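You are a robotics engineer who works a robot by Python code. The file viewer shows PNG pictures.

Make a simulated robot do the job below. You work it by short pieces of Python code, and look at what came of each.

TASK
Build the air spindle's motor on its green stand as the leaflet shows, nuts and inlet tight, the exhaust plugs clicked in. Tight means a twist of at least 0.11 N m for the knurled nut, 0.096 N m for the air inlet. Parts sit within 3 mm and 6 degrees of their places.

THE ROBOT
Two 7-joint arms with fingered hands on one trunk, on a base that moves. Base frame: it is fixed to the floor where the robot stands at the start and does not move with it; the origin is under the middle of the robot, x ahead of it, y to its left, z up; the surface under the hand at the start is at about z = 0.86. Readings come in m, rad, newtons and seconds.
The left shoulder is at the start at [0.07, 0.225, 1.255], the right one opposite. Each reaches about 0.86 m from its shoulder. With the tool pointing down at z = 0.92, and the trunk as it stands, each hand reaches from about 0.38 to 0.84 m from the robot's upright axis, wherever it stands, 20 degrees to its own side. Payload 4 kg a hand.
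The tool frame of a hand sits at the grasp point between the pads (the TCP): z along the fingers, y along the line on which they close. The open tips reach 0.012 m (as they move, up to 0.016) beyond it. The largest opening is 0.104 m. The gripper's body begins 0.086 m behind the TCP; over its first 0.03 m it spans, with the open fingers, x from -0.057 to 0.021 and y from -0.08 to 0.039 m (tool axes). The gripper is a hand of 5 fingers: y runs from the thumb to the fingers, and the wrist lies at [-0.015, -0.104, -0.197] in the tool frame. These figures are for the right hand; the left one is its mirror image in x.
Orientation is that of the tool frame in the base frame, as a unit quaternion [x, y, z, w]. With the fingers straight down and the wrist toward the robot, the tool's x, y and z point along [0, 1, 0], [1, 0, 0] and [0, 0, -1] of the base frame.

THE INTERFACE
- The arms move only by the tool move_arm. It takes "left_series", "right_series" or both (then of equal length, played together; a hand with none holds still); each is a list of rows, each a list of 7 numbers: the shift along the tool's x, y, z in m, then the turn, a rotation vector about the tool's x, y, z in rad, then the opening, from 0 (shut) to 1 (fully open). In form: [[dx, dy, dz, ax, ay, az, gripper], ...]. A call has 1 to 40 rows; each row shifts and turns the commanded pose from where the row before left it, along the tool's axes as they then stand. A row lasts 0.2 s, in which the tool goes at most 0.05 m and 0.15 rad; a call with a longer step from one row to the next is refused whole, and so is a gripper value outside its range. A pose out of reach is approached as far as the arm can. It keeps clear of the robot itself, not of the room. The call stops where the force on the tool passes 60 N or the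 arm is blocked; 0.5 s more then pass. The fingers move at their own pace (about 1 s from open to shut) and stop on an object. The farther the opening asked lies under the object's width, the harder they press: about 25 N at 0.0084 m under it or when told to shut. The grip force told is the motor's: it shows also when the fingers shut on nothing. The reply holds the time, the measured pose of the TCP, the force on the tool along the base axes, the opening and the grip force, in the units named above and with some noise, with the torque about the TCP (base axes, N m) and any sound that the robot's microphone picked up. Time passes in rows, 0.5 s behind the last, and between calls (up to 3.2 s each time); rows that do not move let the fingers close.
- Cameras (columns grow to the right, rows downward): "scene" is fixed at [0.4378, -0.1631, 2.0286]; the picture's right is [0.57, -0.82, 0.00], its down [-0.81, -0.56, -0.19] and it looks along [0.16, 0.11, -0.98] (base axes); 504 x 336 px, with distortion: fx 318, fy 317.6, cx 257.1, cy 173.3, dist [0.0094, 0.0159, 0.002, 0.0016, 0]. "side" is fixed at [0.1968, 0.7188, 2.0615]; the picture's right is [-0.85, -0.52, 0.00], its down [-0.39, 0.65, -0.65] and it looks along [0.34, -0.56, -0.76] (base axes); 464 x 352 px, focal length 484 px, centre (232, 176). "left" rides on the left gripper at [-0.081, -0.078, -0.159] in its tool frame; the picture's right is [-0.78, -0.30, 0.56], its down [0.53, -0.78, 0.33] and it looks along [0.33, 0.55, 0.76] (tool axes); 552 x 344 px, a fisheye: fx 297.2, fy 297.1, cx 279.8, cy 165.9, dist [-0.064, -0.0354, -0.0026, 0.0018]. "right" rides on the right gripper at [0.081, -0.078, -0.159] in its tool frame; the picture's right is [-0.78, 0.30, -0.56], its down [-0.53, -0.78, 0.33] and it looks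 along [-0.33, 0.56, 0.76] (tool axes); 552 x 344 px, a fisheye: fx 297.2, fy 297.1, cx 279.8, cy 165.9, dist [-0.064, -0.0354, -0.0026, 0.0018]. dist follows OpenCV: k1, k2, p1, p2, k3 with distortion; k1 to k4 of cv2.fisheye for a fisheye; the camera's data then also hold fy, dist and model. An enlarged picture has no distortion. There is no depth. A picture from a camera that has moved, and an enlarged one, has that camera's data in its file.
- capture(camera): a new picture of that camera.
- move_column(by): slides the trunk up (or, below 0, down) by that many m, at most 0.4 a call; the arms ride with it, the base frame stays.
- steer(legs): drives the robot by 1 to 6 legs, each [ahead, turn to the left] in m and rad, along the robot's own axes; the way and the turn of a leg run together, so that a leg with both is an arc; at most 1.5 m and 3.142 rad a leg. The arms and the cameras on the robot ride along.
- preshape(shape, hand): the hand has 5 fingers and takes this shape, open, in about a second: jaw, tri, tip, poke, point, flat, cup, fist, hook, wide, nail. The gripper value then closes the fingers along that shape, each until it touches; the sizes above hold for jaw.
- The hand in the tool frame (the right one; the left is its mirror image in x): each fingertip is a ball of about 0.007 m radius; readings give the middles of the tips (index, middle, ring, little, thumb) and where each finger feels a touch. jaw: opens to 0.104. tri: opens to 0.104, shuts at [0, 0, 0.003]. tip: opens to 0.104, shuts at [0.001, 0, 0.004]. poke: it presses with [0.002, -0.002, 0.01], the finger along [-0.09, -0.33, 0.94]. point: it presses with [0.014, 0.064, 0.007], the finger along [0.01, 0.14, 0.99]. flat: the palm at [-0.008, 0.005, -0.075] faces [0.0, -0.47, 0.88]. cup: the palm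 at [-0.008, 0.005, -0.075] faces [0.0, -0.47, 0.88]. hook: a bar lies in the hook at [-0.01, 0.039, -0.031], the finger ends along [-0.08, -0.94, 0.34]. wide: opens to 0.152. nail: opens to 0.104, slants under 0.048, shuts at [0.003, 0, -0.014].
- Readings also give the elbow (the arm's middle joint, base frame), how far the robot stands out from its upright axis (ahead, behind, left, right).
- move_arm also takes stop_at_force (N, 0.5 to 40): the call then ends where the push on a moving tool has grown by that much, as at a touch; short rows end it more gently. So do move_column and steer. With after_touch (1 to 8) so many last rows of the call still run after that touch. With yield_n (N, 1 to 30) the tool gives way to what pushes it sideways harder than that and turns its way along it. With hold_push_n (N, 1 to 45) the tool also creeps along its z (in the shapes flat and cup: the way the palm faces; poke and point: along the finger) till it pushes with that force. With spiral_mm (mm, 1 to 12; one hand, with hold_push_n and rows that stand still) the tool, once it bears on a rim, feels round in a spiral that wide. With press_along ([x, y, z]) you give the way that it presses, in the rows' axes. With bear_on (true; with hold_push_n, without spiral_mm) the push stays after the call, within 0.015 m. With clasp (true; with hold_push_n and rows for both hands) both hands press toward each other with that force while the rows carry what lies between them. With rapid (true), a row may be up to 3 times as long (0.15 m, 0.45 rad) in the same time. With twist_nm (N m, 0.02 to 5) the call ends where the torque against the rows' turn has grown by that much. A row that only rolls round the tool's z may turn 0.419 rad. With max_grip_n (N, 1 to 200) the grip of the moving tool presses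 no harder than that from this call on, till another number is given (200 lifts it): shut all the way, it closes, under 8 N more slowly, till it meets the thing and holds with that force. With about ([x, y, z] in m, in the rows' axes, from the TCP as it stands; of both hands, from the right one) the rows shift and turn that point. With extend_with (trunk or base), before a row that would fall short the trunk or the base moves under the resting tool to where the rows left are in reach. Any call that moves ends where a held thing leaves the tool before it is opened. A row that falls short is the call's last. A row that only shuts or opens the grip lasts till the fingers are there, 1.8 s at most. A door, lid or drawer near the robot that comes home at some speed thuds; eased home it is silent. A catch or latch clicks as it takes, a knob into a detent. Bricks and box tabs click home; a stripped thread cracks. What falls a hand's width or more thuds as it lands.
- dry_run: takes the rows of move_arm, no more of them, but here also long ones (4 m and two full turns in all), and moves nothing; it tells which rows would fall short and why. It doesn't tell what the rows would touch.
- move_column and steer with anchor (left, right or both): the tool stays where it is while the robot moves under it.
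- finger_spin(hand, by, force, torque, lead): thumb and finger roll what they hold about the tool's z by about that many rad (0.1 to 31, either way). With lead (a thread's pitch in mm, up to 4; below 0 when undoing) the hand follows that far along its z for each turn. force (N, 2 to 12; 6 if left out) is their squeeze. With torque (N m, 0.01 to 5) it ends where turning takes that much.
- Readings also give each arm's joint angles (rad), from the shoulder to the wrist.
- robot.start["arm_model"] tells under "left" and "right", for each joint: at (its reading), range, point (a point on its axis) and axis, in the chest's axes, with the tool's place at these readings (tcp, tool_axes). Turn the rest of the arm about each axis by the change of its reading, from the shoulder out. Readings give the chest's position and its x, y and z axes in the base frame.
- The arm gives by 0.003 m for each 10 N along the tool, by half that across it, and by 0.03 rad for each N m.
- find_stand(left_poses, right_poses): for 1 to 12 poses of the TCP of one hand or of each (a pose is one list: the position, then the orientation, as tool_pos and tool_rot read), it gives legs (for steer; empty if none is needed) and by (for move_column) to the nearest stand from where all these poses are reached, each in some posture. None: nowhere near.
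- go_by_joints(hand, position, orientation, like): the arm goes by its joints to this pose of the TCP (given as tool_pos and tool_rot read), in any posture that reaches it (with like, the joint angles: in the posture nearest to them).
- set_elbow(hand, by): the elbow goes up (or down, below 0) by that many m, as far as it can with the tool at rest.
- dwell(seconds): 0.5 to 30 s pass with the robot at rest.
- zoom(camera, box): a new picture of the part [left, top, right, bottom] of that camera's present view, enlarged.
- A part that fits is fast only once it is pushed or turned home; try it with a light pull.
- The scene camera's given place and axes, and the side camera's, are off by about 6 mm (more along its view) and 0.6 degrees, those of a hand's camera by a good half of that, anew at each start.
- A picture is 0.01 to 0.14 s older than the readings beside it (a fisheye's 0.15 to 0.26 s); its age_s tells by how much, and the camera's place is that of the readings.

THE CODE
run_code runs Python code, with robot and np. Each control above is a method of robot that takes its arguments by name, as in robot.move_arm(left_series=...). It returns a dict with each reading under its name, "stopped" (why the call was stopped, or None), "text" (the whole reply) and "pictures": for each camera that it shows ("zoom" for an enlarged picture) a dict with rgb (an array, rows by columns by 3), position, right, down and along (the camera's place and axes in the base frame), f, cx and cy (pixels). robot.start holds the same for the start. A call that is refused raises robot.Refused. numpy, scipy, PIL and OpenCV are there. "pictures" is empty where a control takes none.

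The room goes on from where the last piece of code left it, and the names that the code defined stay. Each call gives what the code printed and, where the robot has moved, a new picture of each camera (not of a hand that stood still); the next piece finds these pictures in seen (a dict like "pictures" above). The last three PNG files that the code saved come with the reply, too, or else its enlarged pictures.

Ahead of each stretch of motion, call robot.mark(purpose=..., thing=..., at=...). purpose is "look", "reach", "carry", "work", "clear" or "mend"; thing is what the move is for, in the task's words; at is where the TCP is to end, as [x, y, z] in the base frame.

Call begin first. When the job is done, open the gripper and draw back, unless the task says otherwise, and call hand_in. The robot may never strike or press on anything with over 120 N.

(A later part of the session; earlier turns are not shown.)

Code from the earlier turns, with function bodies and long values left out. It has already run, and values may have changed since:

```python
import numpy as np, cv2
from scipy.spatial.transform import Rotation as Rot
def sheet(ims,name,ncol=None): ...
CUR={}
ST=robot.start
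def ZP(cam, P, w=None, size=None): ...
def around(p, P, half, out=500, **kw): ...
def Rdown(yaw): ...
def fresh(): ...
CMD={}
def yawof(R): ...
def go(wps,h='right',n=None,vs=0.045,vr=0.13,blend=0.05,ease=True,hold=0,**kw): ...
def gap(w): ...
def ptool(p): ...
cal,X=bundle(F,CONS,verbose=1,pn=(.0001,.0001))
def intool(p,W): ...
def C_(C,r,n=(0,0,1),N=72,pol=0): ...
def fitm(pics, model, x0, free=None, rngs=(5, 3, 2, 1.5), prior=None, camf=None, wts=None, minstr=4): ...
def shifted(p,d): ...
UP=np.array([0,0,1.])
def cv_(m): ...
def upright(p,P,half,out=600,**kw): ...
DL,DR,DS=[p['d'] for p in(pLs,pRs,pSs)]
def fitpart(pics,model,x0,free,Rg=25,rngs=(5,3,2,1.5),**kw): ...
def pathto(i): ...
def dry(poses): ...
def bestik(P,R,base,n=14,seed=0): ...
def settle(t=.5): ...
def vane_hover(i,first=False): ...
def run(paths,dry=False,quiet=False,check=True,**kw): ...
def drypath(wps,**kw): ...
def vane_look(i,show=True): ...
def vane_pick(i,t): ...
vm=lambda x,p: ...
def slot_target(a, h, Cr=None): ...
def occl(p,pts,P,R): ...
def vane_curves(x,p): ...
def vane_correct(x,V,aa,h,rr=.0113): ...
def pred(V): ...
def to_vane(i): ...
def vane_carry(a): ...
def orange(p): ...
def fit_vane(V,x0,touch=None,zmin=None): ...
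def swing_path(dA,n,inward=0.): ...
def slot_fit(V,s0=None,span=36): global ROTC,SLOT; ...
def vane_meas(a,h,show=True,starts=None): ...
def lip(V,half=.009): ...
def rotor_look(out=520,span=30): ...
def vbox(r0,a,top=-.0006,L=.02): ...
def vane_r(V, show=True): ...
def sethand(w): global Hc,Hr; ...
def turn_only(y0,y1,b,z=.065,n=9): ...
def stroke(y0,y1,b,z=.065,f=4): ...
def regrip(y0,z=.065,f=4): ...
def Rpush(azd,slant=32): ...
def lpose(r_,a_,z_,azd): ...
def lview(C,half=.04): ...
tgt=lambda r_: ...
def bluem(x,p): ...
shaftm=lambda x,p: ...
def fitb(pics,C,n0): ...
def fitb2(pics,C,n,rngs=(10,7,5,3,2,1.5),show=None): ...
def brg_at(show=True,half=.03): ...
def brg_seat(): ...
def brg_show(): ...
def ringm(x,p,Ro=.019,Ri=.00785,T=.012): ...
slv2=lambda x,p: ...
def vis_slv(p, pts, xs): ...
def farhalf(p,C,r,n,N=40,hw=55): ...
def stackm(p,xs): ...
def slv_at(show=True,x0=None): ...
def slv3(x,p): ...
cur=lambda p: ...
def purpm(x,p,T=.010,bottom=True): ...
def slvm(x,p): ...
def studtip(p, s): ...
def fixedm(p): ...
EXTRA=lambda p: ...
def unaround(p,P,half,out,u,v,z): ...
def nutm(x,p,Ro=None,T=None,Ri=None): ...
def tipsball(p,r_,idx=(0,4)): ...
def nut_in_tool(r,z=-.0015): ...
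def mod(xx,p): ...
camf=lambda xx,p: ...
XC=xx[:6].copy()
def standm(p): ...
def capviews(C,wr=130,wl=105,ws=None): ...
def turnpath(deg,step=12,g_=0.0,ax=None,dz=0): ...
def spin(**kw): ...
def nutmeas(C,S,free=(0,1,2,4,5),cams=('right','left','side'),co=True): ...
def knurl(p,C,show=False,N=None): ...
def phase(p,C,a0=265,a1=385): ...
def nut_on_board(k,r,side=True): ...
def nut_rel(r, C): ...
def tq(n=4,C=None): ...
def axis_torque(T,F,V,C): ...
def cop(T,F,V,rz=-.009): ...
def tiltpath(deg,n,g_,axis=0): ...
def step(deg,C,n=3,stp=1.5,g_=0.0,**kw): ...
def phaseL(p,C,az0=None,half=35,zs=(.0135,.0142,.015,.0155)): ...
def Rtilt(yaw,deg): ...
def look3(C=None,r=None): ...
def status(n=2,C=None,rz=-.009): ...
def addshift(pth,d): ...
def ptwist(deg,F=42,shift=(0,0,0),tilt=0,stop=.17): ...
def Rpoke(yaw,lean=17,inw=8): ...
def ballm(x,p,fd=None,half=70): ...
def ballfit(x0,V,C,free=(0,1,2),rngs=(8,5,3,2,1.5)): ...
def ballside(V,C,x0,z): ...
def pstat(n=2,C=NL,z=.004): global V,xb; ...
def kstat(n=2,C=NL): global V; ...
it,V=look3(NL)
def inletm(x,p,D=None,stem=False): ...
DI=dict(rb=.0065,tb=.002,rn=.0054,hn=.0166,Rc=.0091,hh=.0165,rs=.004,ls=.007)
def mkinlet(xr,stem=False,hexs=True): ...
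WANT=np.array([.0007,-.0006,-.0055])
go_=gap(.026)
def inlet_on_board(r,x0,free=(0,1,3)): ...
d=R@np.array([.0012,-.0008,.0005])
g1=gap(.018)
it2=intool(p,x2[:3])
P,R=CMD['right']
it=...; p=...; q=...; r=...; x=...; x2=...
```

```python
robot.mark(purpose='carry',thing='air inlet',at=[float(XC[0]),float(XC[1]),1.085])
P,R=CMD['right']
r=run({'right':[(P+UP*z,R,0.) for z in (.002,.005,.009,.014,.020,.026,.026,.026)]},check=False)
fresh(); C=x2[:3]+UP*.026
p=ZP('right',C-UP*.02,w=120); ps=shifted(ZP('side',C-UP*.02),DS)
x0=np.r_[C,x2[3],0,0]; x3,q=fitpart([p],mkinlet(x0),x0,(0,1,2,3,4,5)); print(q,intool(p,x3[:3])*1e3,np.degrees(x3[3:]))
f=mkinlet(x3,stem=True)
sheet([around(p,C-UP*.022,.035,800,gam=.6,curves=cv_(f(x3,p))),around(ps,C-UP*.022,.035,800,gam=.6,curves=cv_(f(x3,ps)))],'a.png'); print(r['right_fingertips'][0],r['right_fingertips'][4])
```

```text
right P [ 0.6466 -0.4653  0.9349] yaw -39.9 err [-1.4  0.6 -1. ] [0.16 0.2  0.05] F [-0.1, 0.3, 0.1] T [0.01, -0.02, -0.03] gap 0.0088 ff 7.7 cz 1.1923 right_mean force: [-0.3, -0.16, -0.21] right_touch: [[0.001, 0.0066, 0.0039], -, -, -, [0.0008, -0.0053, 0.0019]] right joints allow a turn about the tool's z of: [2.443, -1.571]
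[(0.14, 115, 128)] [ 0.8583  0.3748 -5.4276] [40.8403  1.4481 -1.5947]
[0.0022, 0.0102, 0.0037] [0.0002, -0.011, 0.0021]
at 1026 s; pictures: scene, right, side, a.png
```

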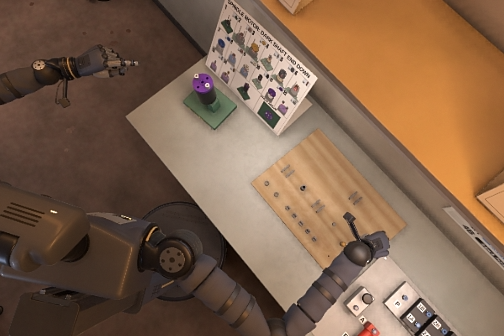

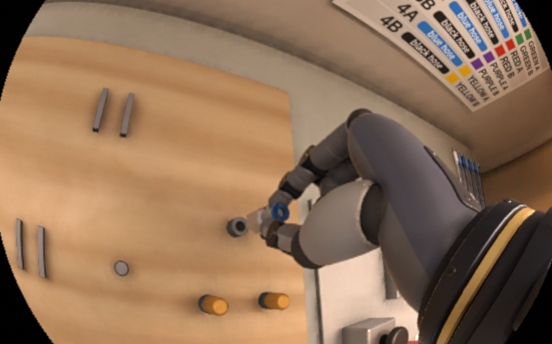

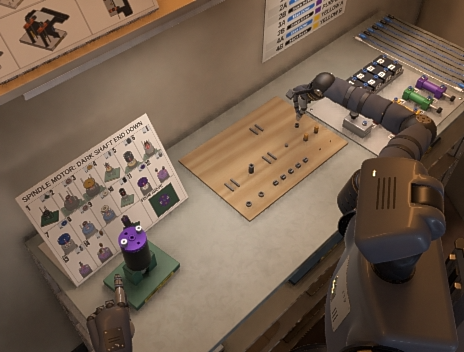

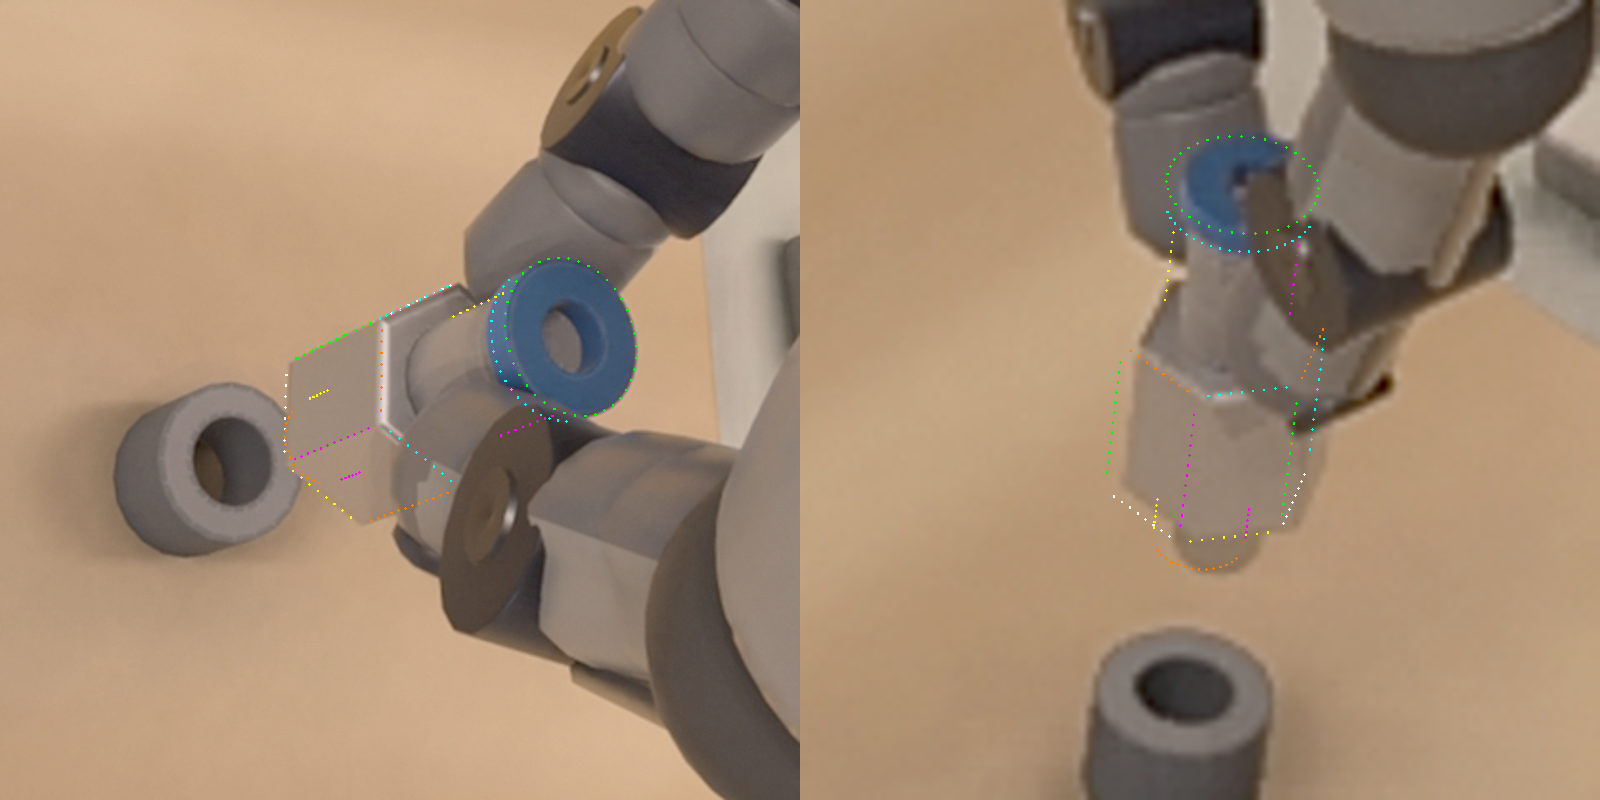

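```python
DI['ls']=.0074; DI['rs']=.0039
Pt_,Rt_=ptool(p); nI=np.array([x3[4],x3[5],1.]); nI/=np.linalg.norm(nI); nT=Rt_.T@nI; topT=intool(p,x3[:3]); LI=DI['hn']+DI['hh']+DI['ls']; endT=topT-nT*LI
azT=x3[3]-np.radians(yawof(Rt_))
def plumb(R0,nT):
    n=R0@nT; v=np.cross(n,UP); return Rot.from_rotvec(v).as_matrix()@R0
BO=XC[:3]+UP*.0039
Rs=plumb(Rdown(48),nT); Ps=BO+UP*.007-Rs@endT
CMD['right']=(Pt_,CMD['right'][1])
robot.mark(purpose='carry',thing='air inlet',at=[float(v) for v in Ps-UP*.01])
r=go([(Pt_+np.array([.005,.03,.05]),Rdown(-36),0.),(np.array([.70,-.06,1.085]),Rdown(5),0.),(np.array([.738,.215,1.125]),Rs,0.),(Ps+UP*.022,Rs,0.),(Ps,Rs,0.)],vs=.04,blend=.03,hold=3)
def inletmeas(x0,free=(0,1,2,3,4,5),cams=('right','left','side'),stem=True,co=True):
    global V
    Cv=x0[:3]-UP*.024; fresh(); V=capviews(Cv,) 
    pp=[V[c] for c in cams]; f=mkinlet(x0); fs=mkinlet(x0,stem=True)
    mm=lambda x,p:(fs if (stem and p['cam']=='left') else f)(x,p)
    x,q=(fitpart if co else fitm)(pp,mm,x0,free,rngs=(6,4,3,2,1.5)); n=np.array([x[4],x[5],1.]); n/=np.linalg.norm(n)
    print(q,'top',np.round((x[:3]-BO)*1e3,2),'stem end',np.round((x[:3]-n*LI-BO)*1e3,2),'tilt',np.round(np.degrees(x[4:6]),1),'hex az %.1f'%(np.degrees(x[3])%60),'in tool',np.round(intool(V['right'],x[:3])*1e3,1))
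    hole=[C_(BO,.0042,UP,30)]
    sheet([around(V['right'],Cv,.03,620,gam=.6,curves=cv_(mm(x,V['right'])+hole)),upright(V['left'],Cv,.03,620,gam=.6,curves=cv_(mm(x,V['left'])+hole)),around(V['side'],Cv,.03,620,gam=.6,curves=cv_(mm(x,V['side'])+hole))],'a.png'); return x
fresh(); Pn,Rn=ptool(CUR['right']); n0=Rn@nT
xi=inletmeas(np.r_[Pn+Rn@topT,azT+np.radians(yawof(Rn)),n0[0]/n0[2],n0[1]/n0[2]])
```

```text
right P [0.7469 0.2834 1.0967] yaw 48.0 err [-2.3  0.4  2.2] [-0.05  0.11  0.02] F [0.2, 0.8, -0.2] T [-0.02, 0.0, -0.01] gap 0.0085 ff 8.0 cz 1.1919 right_mean force: [-0.33, 0.01, -0.53] right_touch: [[0.0018, 0.0064, 0.0037], -, -, -, [0.0013, -0.0048, 0.0022]] right joints allow a turn about the tool's z of: [2.618, -1.92]
right reg [-1.3  1.1 -1. ] [(0.23, 166, 196)]; left reg [-2.5  0.1  1.2] [(0.26, 204, 229)]; 
[(0.32, 79, 100), (0.25, 84, 106), (0.71, 45, 96)] top [-3.48  0.9  48.45] stem end [-3.42  1.02  7.95] tilt [-0.1 -0.2] hex az 7.3 in tool [ 1.2  0.4 -5.7]
at 1032 s; pictures: scene, right, side, a.png
```

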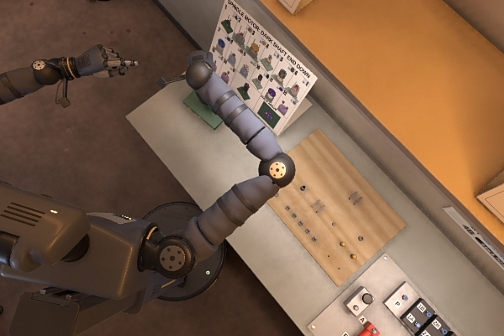

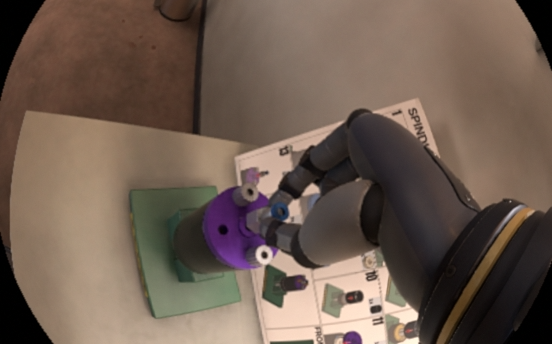

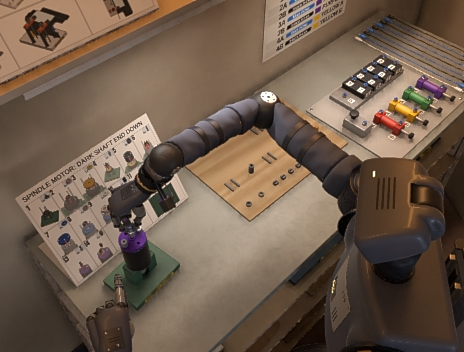

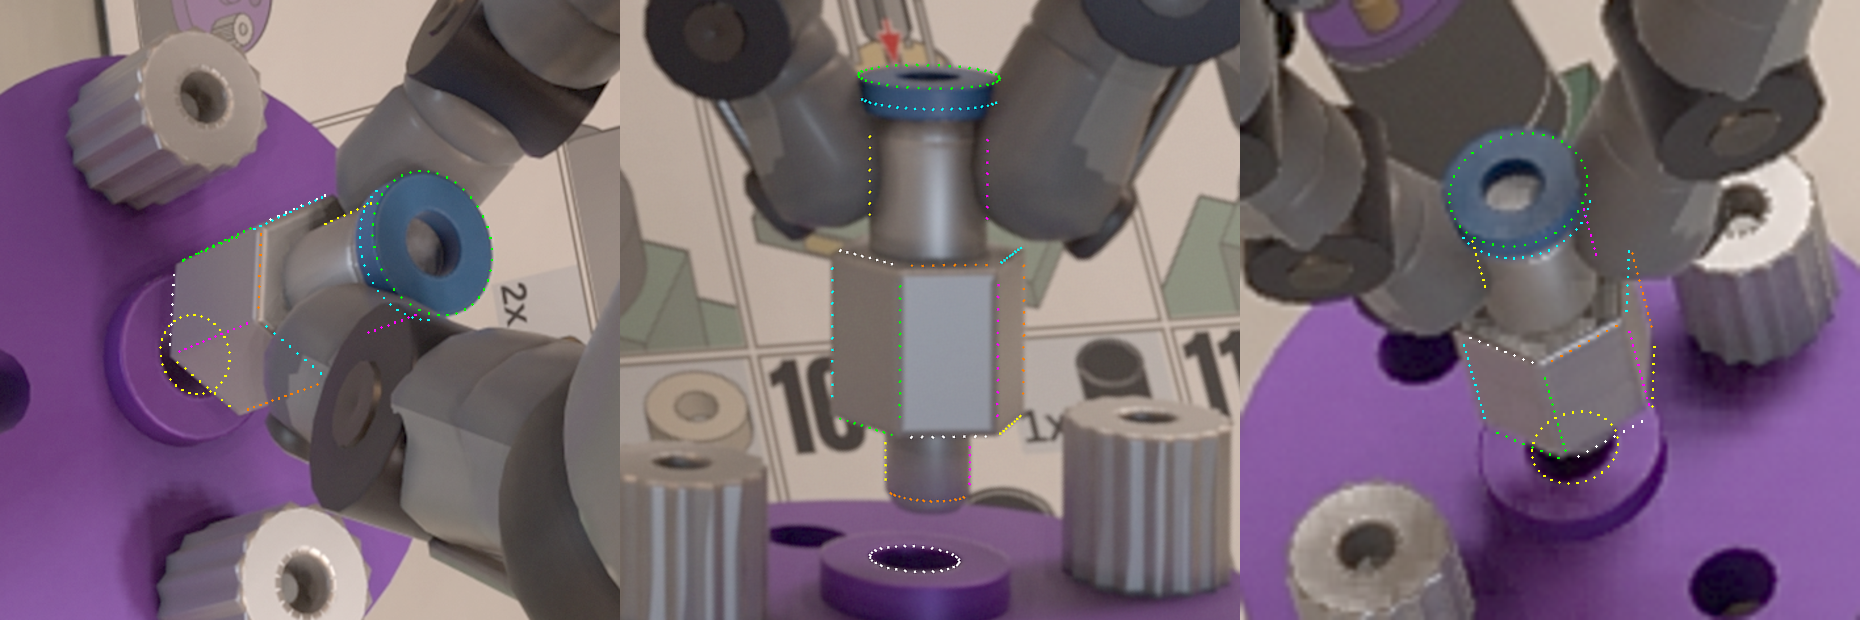

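```python
DI['tb']=.003
def icorr(xi,dz,k=.9,n=4):
    nn=np.array([xi[4],xi[5],1.]); nn/=np.linalg.norm(nn); e=xi[:3]-nn*LI-BO; d=np.array([-e[0]*k,-e[1]*k,-dz])
    P,R=CMD['right']; pth=addshift([(P,R,0.)]*n,d); pth+=[pth[-1]]*3
    r=run({'right':pth},check=False); x0=xi.copy(); x0[:3]+=d; return inletmeas(x0)
xi=icorr(xi,.0045)
```

```text
right P [0.7501 0.2836 1.0913] yaw 47.9 err [-2.2  1.5  1.3] [-0.09  0.   -0.09] F [-0.1, -0.1, -0.7] T [-0.01, 0.04, -0.01] gap 0.0085 ff 8.3 cz 1.1919 right_mean force: [-0.28, 0.26, -0.47] right_touch: [[0.0009, 0.0062, 0.0035], -, -, -, [0.0016, -0.0049, 0.0029]] right joints allow a turn about the tool's z of: [2.618, -1.92]
right reg [-1.6  0.7  1.2] [(0.26, 160, 192)]; left reg [-2.1 -0.5  1.1] [(0.24, 202, 226)]; 
[(0.26, 85, 90), (0.28, 97, 110), (0.7, 63, 128)] top [-0.24  0.62 43.51] stem end [-0.3   0.67  3.01] tilt [ 0.1 -0.1] hex az 6.0 in tool [ 1.   0.6 -5.4]
at 1033 s; pictures: scene, right, side, a.png
```

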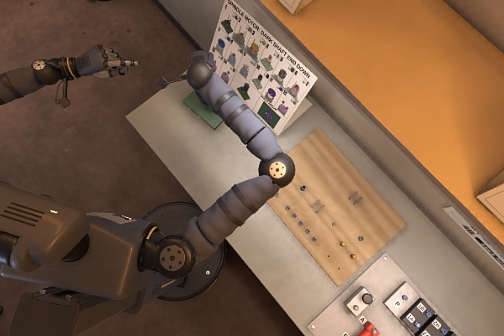

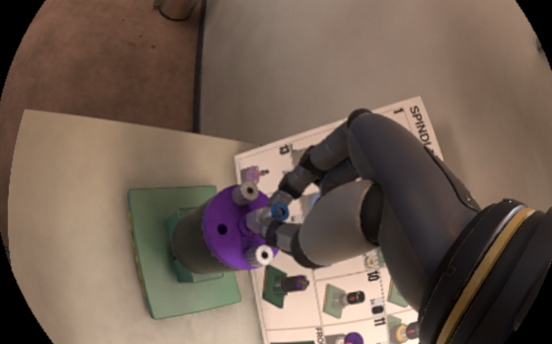

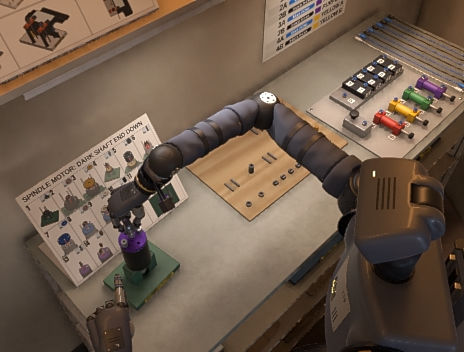

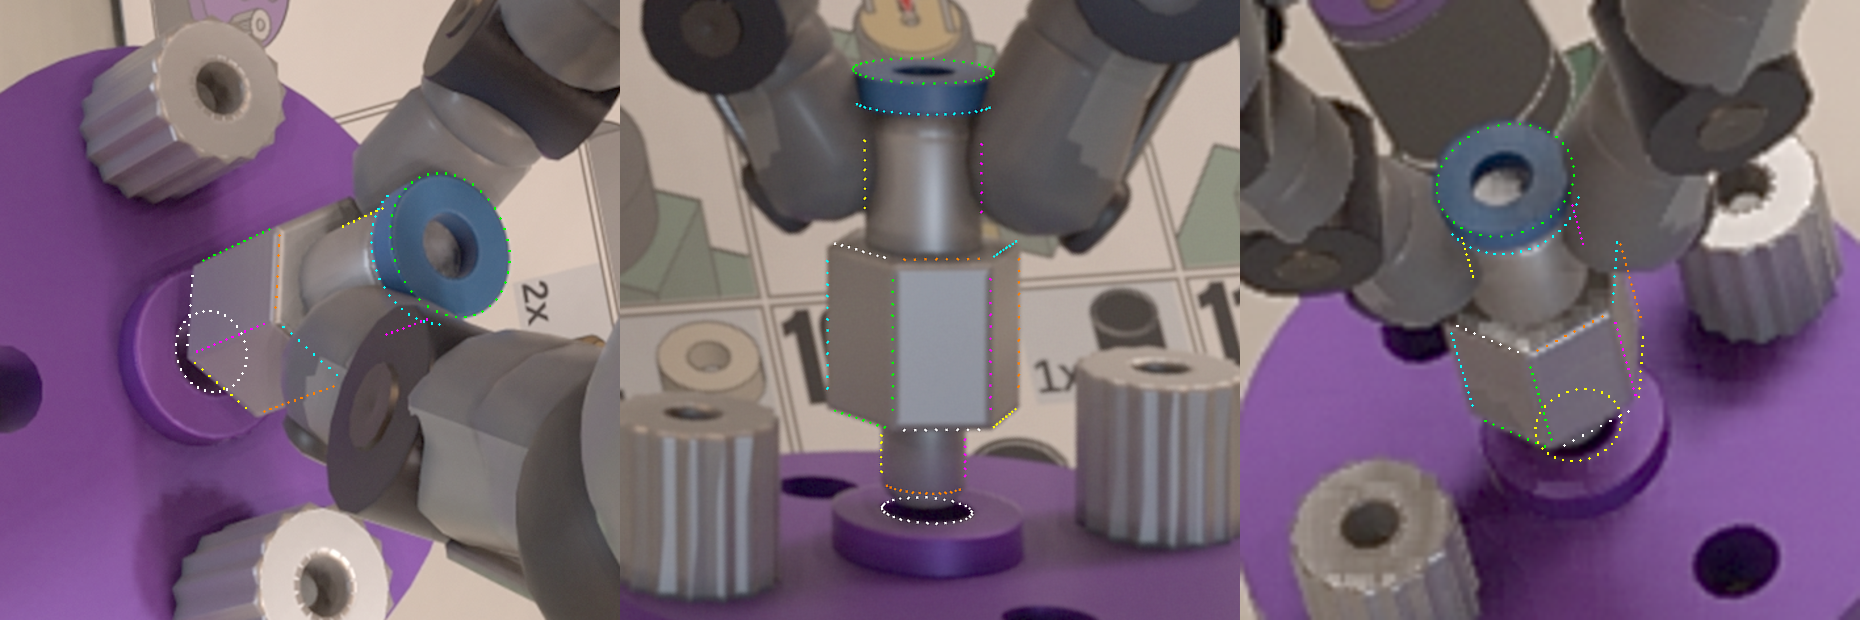

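```python
P,R=CMD['right']; d=np.array([.0003,-.00065,0])
pth=[(P+d*.6,R,0.),(P+d,R,0.)]+[(P+d-UP*.0008*(i+1),R,0.) for i in range(13)]
r=run({'right':pth},stop_at_force=2.5,check=False)
x0=xi.copy(); x0[:3]+=CMD['right'][0]-P; xi=inletmeas(x0,stem=False)
```

```text
right P [0.75   0.2829 1.0846] yaw 47.9 err [0. 0. 0.] [-0.05  0.11 -0.09] F [-1.2, 1.4, -1.7] T [0.01, 0.01, 0.03] gap 0.0085 ff 8.0 cz 1.1919 right_touch: [[0.0012, 0.0061, 0.0031], -, -, -, [0.0013, -0.0051, 0.0019]] right joints allow a turn about the tool's z of: [2.618, -1.92] stopped in row 13 (right hand): the force on the tool changed by as much as was asked; the commanded pose now lies on the row's line, as far along as the tool got
right reg [-1.6 -0.5  0.6] [(0.21, 157, 183)]; left reg [-2.1 -0.7  1.1] [(0.2, 181, 208)]; 
[(0.36, 94, 100), (0.39, 79, 97), (0.59, 50, 87)] top [ 0.04 -0.03 36.23] stem end [-0.17  0.19 -4.27] tilt [ 0.3 -0.3] hex az 5.0 in tool [ 0.9  0.4 -5.3]
at 1036 s; pictures: scene, right, side, a.png
```

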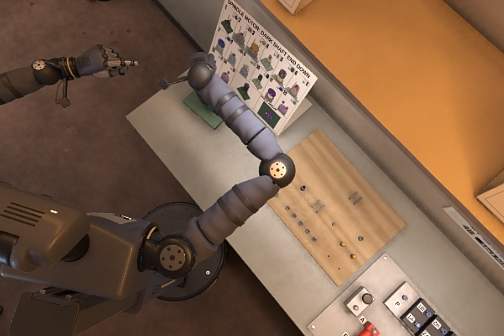

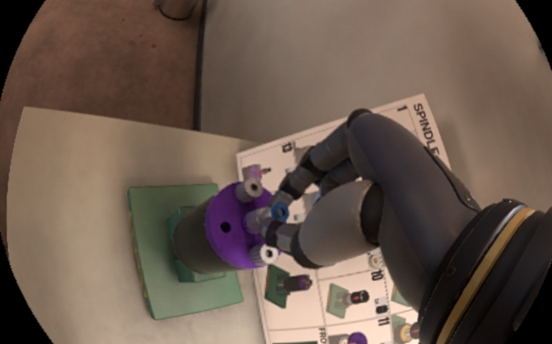

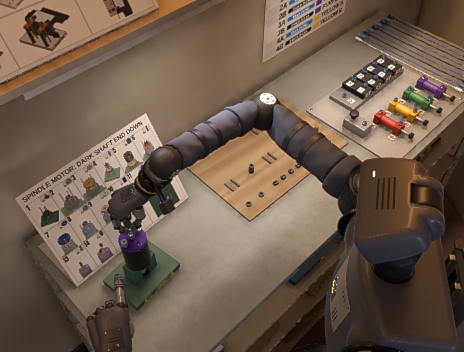

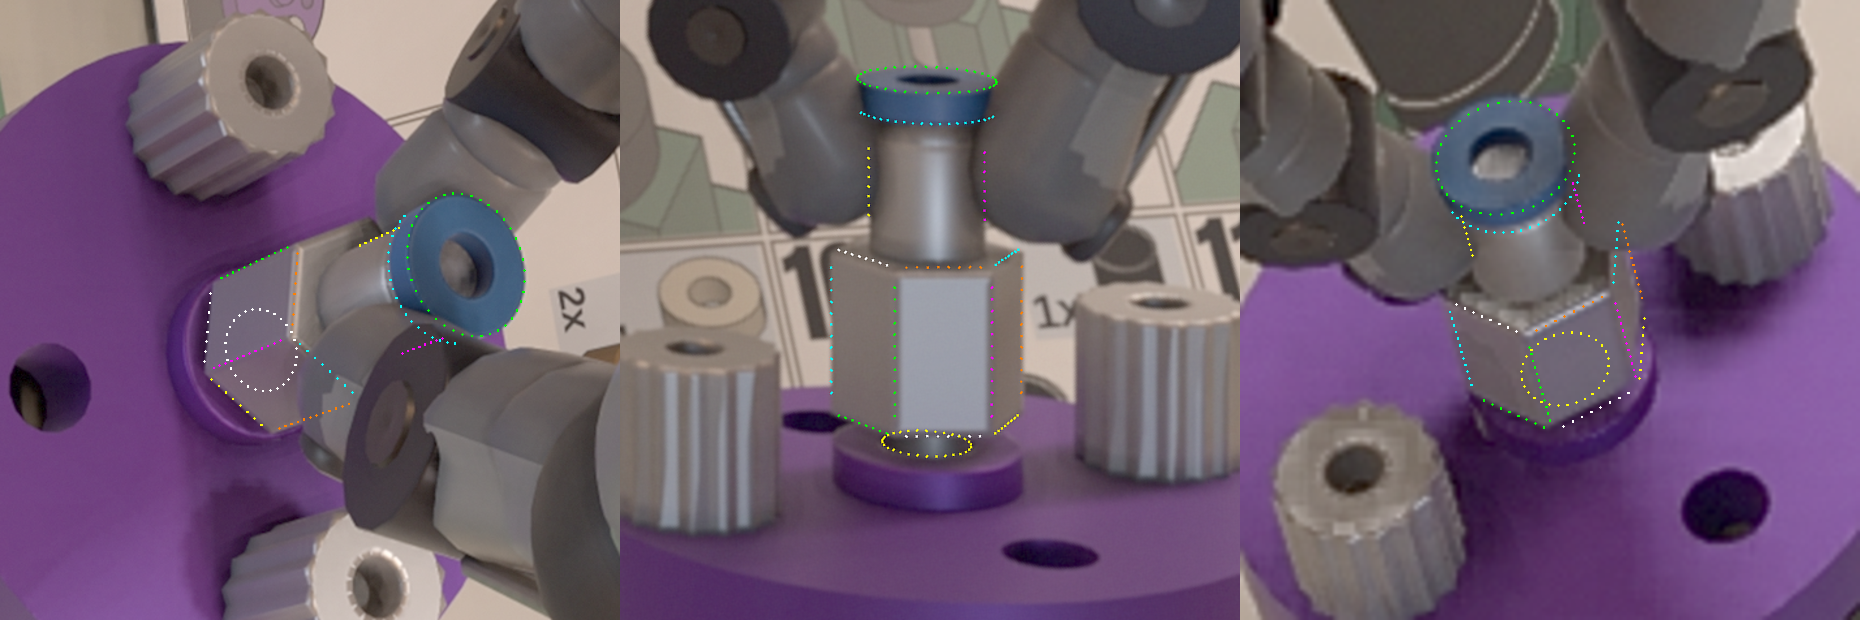

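```python
robot.mark(purpose='work',thing='air inlet',at=[float(v) for v in CMD['right'][0]-UP*.003])
P,R=CMD['right']; ax=P+R@topT
r=run({'right':[(P,R,0.)]*2+turnpath(-55,step=7,g_=0.,ax=ax)},hold_push_n=2.5,twist_nm=.08,check=False)
x0=xi.copy(); x0[3]-=np.radians(55); xi=inletmeas(x0,stem=False,cams=('right','left'),co=False)
```

```text
right P [0.7492 0.2832 1.0838] yaw -6.7 err [0. 0. 0.] [-0.01  0.08  0.27] F [-0.1, 1.5, 1.2] T [0.01, 0.01, 0.05] gap 0.009 ff 8.3 cz 1.1934 right_touch: [[0.0002, 0.0056, 0.0034], -, -, -, [-0.0002, -0.0068, 0.0024]] right joints allow a turn about the tool's z of: [1.571, -2.967]
right reg [-2.7  0.3 -0.1] [(0.23, 184, 211)]; left reg [-1.8  0.6  0.4] [(0.23, 182, 213)]; 
[(0.35, 63, 83), (0.3, 81, 102)] top [ 0.25 -0.02 36.14] stem end [-0.15  0.13 -4.36] tilt [ 0.6 -0.2] hex az 17.1 in tool [ 0.8 -0.3 -6.2]
at 1039 s; pictures: scene, right, side, a.png
```

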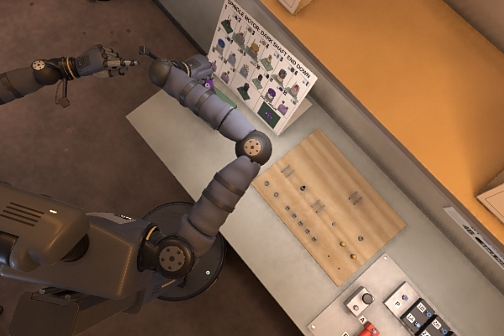

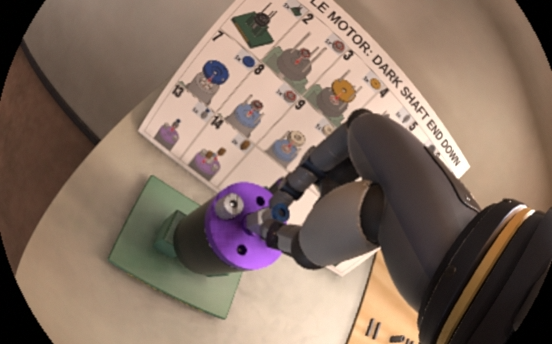

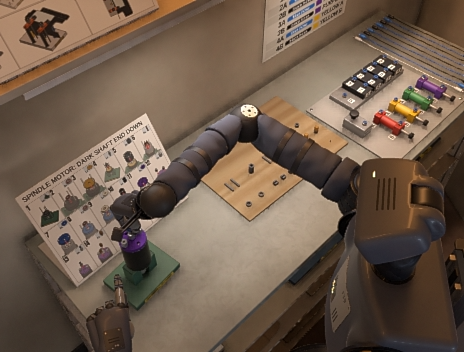

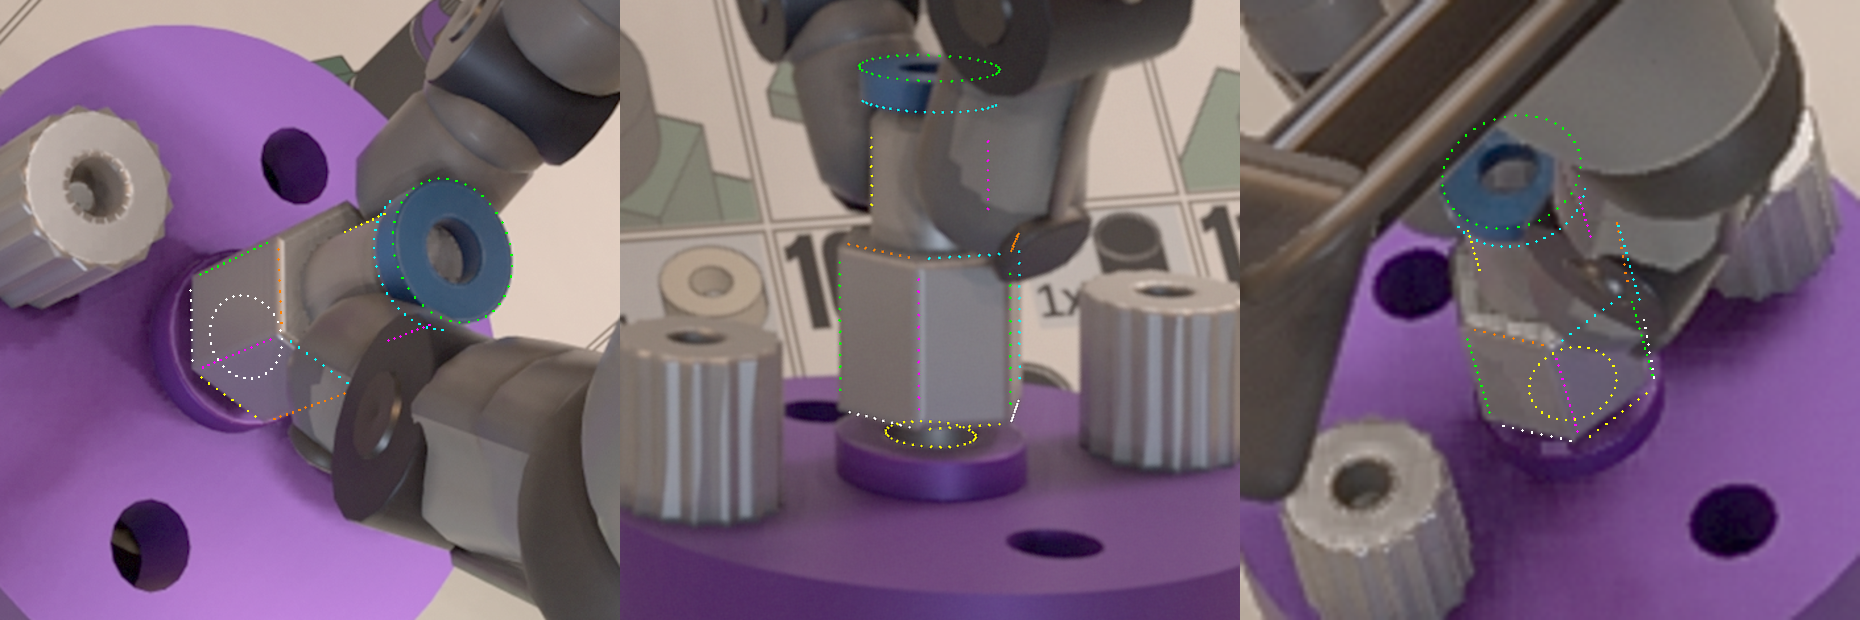

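```python
r=spin(by=9.0,force=6,lead=1.0)
def hexaz(x0,V):
    best=None
    for a in np.radians(np.arange(0,60,10)):
        xx=x0.copy(); xx[3]=a
        try: x,q=fitm([V['right'],V['left']],mkinlet(xx),xx,free=(0,1,2,3),rngs=(5,3,2,1.5))
        except Exception as e: continue
        sc=sum(k[1] for k in q)/sum(max(k[2],1) for k in q)**0.0
        if best is None or sc>best[0]: best=(sc,x,q)
    return best[1]
def imeas(x0,cams=('right','left')):
    global V
    V=capviews(x0[:3]-UP*.024); x=hexaz(x0,V); return inletmeas(x,stem=False,cams=cams,co=False)
x0=xi.copy(); x0[2]-=.0012; xi=imeas(x0)
```

```text
dt 24.4 None
right_tool_pos: [0.7503, 0.2816, 1.0808]
right_tool_rot: [0.747, 0.664, 0.008, 0.015]
right_force: [0.2, 0.1, 0.0]
right_torque: [-0.01, 0.0, 0.03]
right_finger_gap: 0.0161
right_finger_force: 0.1
right_fingertips: [[0.0048, 0.0129, 0.0038], [-0.0083, -0.0033, -0.051], [-0.0253, -0.0043, -0.0591], [-0.0358, -0.0074, -0.0651], [-0.0048, -0.0151, 0.0024]]
fingers rolled: 9.023
strokes: 12
right reg [-1.2  1.3 -0.4] [(0.18, 190, 203)]; left reg [-1.7  0.5  0.4] [(0.19, 167, 191)]; 
right reg [-1.2  1.3 -0.4] [(0.19, 192, 204)]; left reg [-1.7  0.5  0.4] [(0.2, 167, 190)]; 
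[(0.25, 104, 116), (0.27, 114, 139)] top [ 0.14 -0.12 34.39] stem end [-0.01  0.11 -6.11] tilt [ 0.2 -0.3] hex az 43.4 in tool [ 1.6 -0.5 -6.9]
at 1063 s; pictures: scene, right, side, a.png
```

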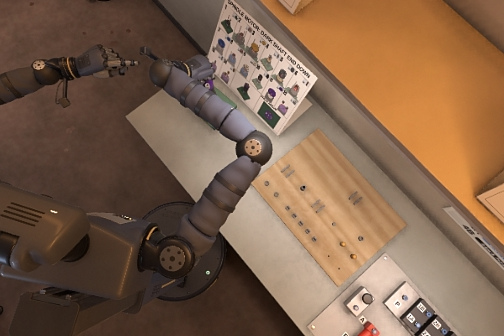

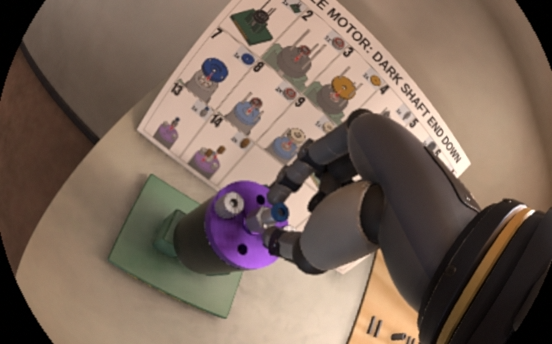

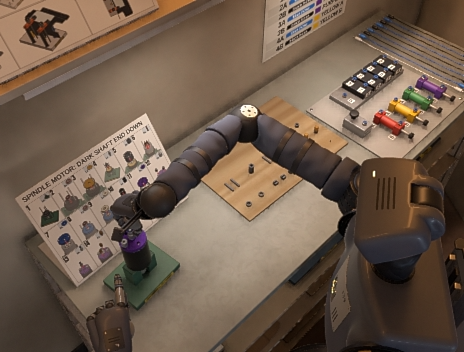

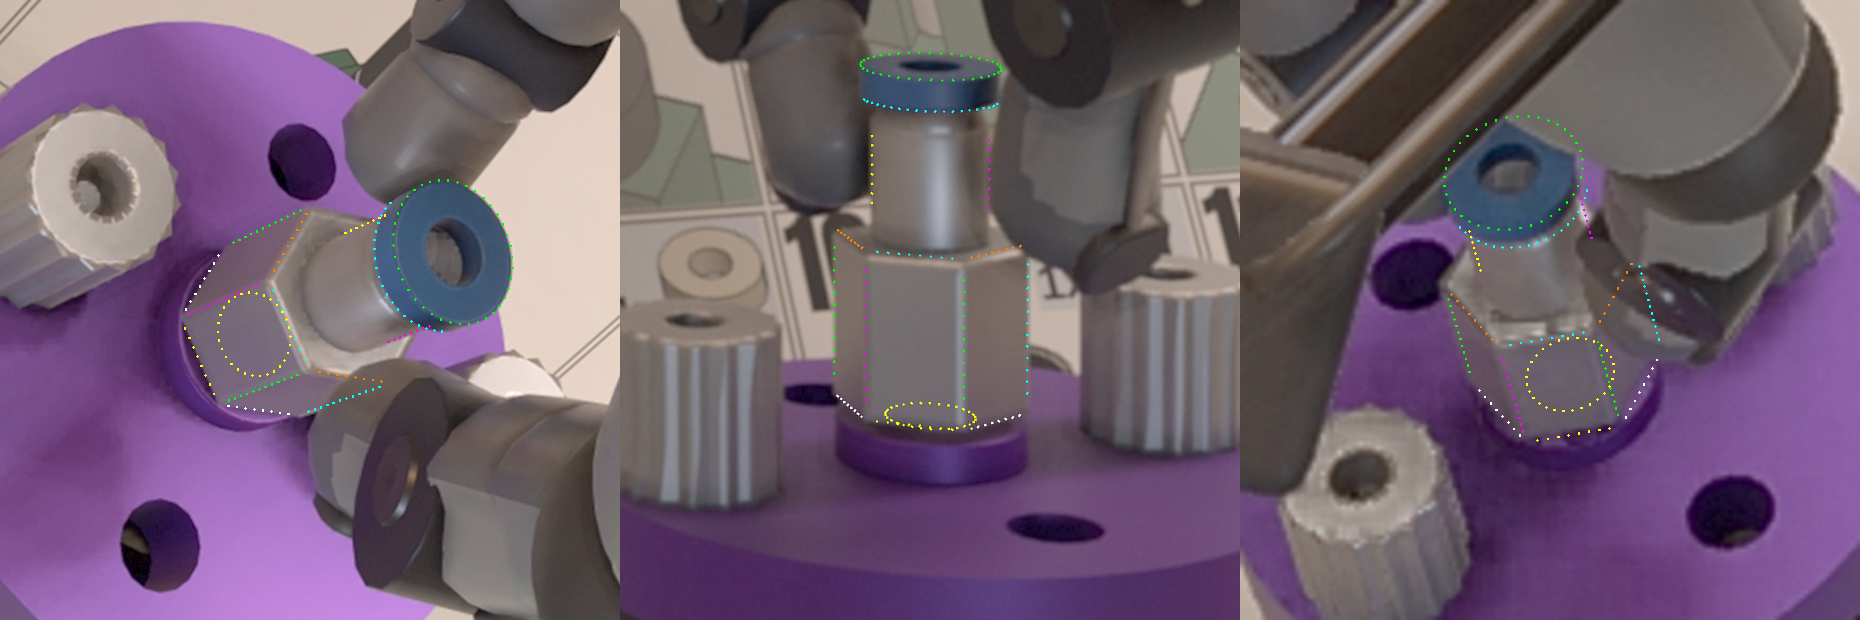

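```python
r=spin(by=7.4,force=6,lead=0.6)
x0=xi.copy(); x0[2]-=.0012; xi=imeas(x0)
```

```text
dt 22.9 None
right_tool_pos: [0.7504, 0.2818, 1.0803]
right_tool_rot: [0.748, 0.664, 0.009, 0.013]
right_force: [-0.3, 0.5, 0.2]
right_mean force: [-0.59, -0.19, 0.16]
right_torque: [0.03, -0.02, 0.06]
right_finger_gap: 0.013
right_finger_force: 0.1
right_fingertips: [[0.0067, 0.0129, 0.0041], [-0.0083, -0.0033, -0.051], [-0.0253, -0.0071, -0.0592], [-0.0358, -0.0074, -0.0651], [-0.006, -0.014, 0.0027]]
fingers rolled: 7.453
strokes: 10
right reg [-1.3  1.3 -0.3] [(0.2, 199, 208)]; left reg [-1.8  0.4  0.5] [(0.22, 160, 178)]; 
right reg [-1.3  1.3 -0.3] [(0.19, 197, 205)]; left reg [-1.9  0.4  0.6] [(0.19, 159, 177)]; 
[(0.25, 93, 112), (0.33, 111, 125)] top [ 0.09  0.02 33.25] stem end [-0.51  0.44 -7.24] tilt [ 0.8 -0.6] hex az 34.0 in tool [ 1.5 -0.4 -6.1]
at 1086 s; pictures: scene, side, a.png
```

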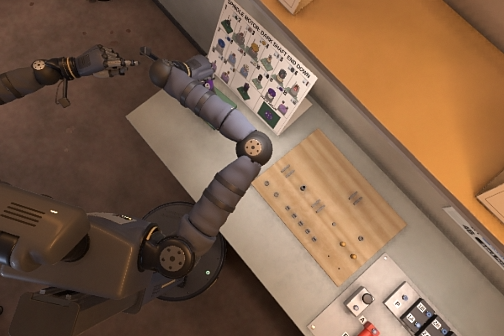

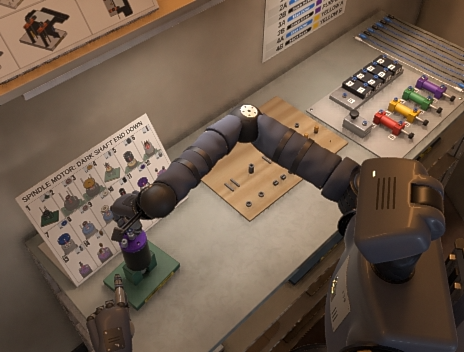

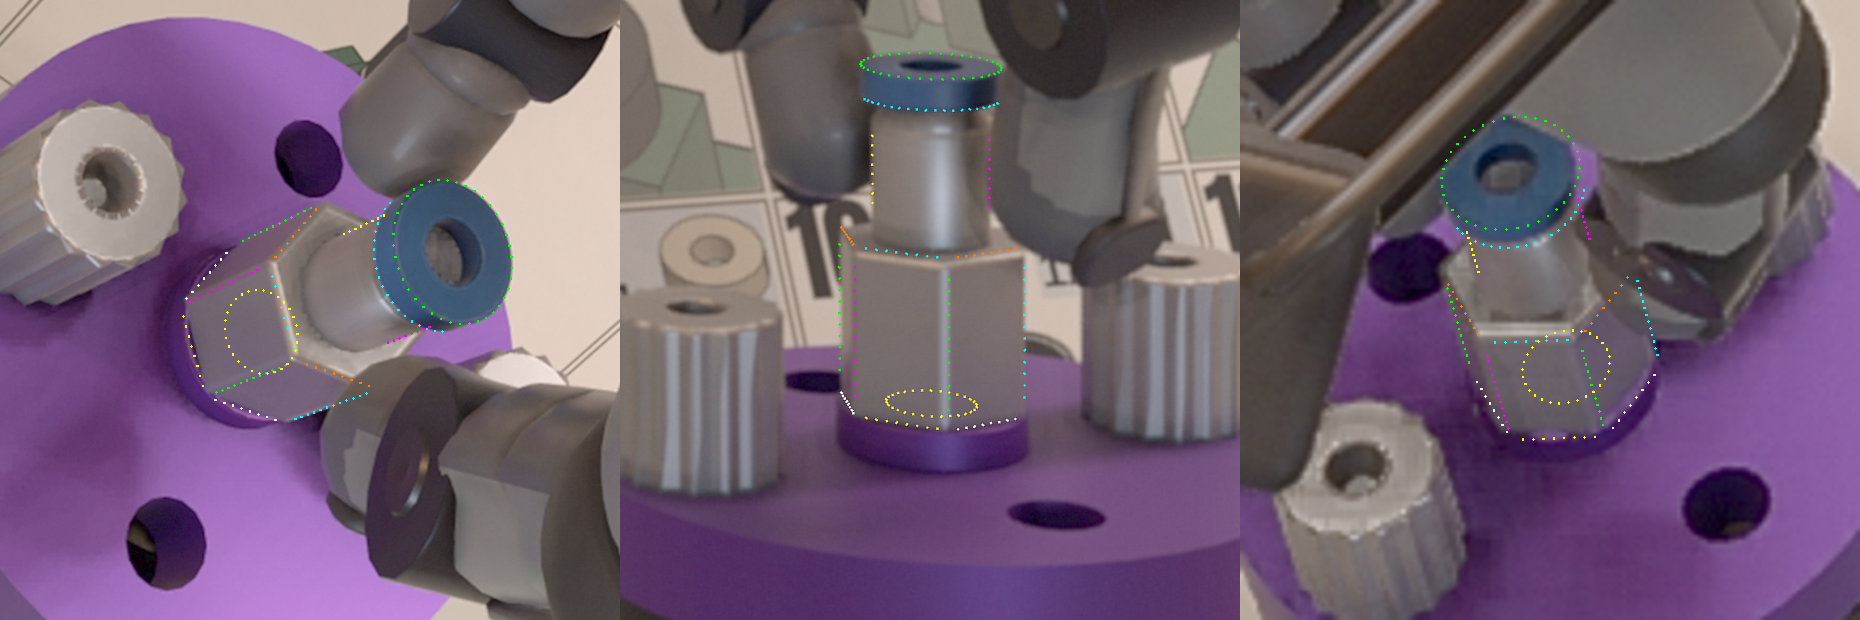

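```python
IT=BO+UP*.0332; IT[:2]=BO[:2]
Pn,Rn=ptool(V['right']); CMD['right']=(Pn,Rn); sync_R=Rot.from_quat(ST['right_tool_rot']).as_matrix(); print(np.degrees(Rot.from_matrix(Rn.T@sync_R).as_rotvec()))
Rh=Rtilt(3,-1.0); WH=np.array([.0007,-.0004,-.0178]); Ph=IT-Rh@WH; go_=gap(.026)
robot.mark(purpose='reach',thing='air inlet',at=[float(v) for v in Ph])
r=go([(Pn,Rn,gap(.022)),((Pn+Ph)/2+UP*.003,Rh,go_),(Ph,Rh,go_)],n=7,blend=.002,hold=3)
def istat(x0,show=True):
    global V
    V=capviews(IT-UP*.022); xx=np.r_[IT,x0[3],0,0]
    x,q=fitm([V['right'],V['left']],mkinlet(xx),xx,free=(0,1,2,3),rngs=(6,4,3,2,1.5))
    itl=intool(V['right'],IT); print(q,'top',np.round((x[:3]-BO)*1e3,2),'hex az %.1f'%np.degrees(x[3]),'yaw %.1f'%yawof(ptool(V['right'])[1]),'in tool',np.round(itl*1e3,1))
    Cv=IT-UP*.018; f=mkinlet(x)
    sheet([around(V['right'],Cv,.03,620,gam=.6,curves=cv_(f(x,V['right']))),upright(V['left'],Cv,.03,620,gam=.6,curves=cv_(f(x,V['left']))),around(V['side'],Cv,.03,620,gam=.6)],'a.png'); return x,itl
xi,itl=istat(xi); print(r['right_fingertips'])
```

```text
[0.0396 0.2422 0.0635]
right P [0.7501 0.282  1.0695] yaw 3.1 err [ 0.7 -1.1  1.7] [-0.03  0.03  0.08] F [1.2, 0.1, -0.3] T [0.02, 0.0, 0.03] gap 0.0278 ff 0.0 cz 1.1942 right_mean force: [-0.24, -0.41, -0.08] right joints allow a turn about the tool's z of: [1.92, -2.793]
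right reg [-1.   1.4 -0.1] [(0.2, 177, 192)]; left reg [-1.6  0.4  0.3] [(0.24, 157, 180)]; 
[(0.44, 95, 129), (0.45, 106, 131)] top [ 0.06  0.11 33.3 ] hex az 30.7 yaw 3.2 in tool [  1.1  -0.8 -18.4]
[[-0.0001, 0.0203, 0.0043], [-0.0095, -0.0028, -0.0474], [-0.025, -0.0071, -0.0547], [-0.0356, -0.0088, -0.0621], [-0.0005, -0.0206, 0.0031]]
at 1089 s; pictures: scene, right, side, a.png
```

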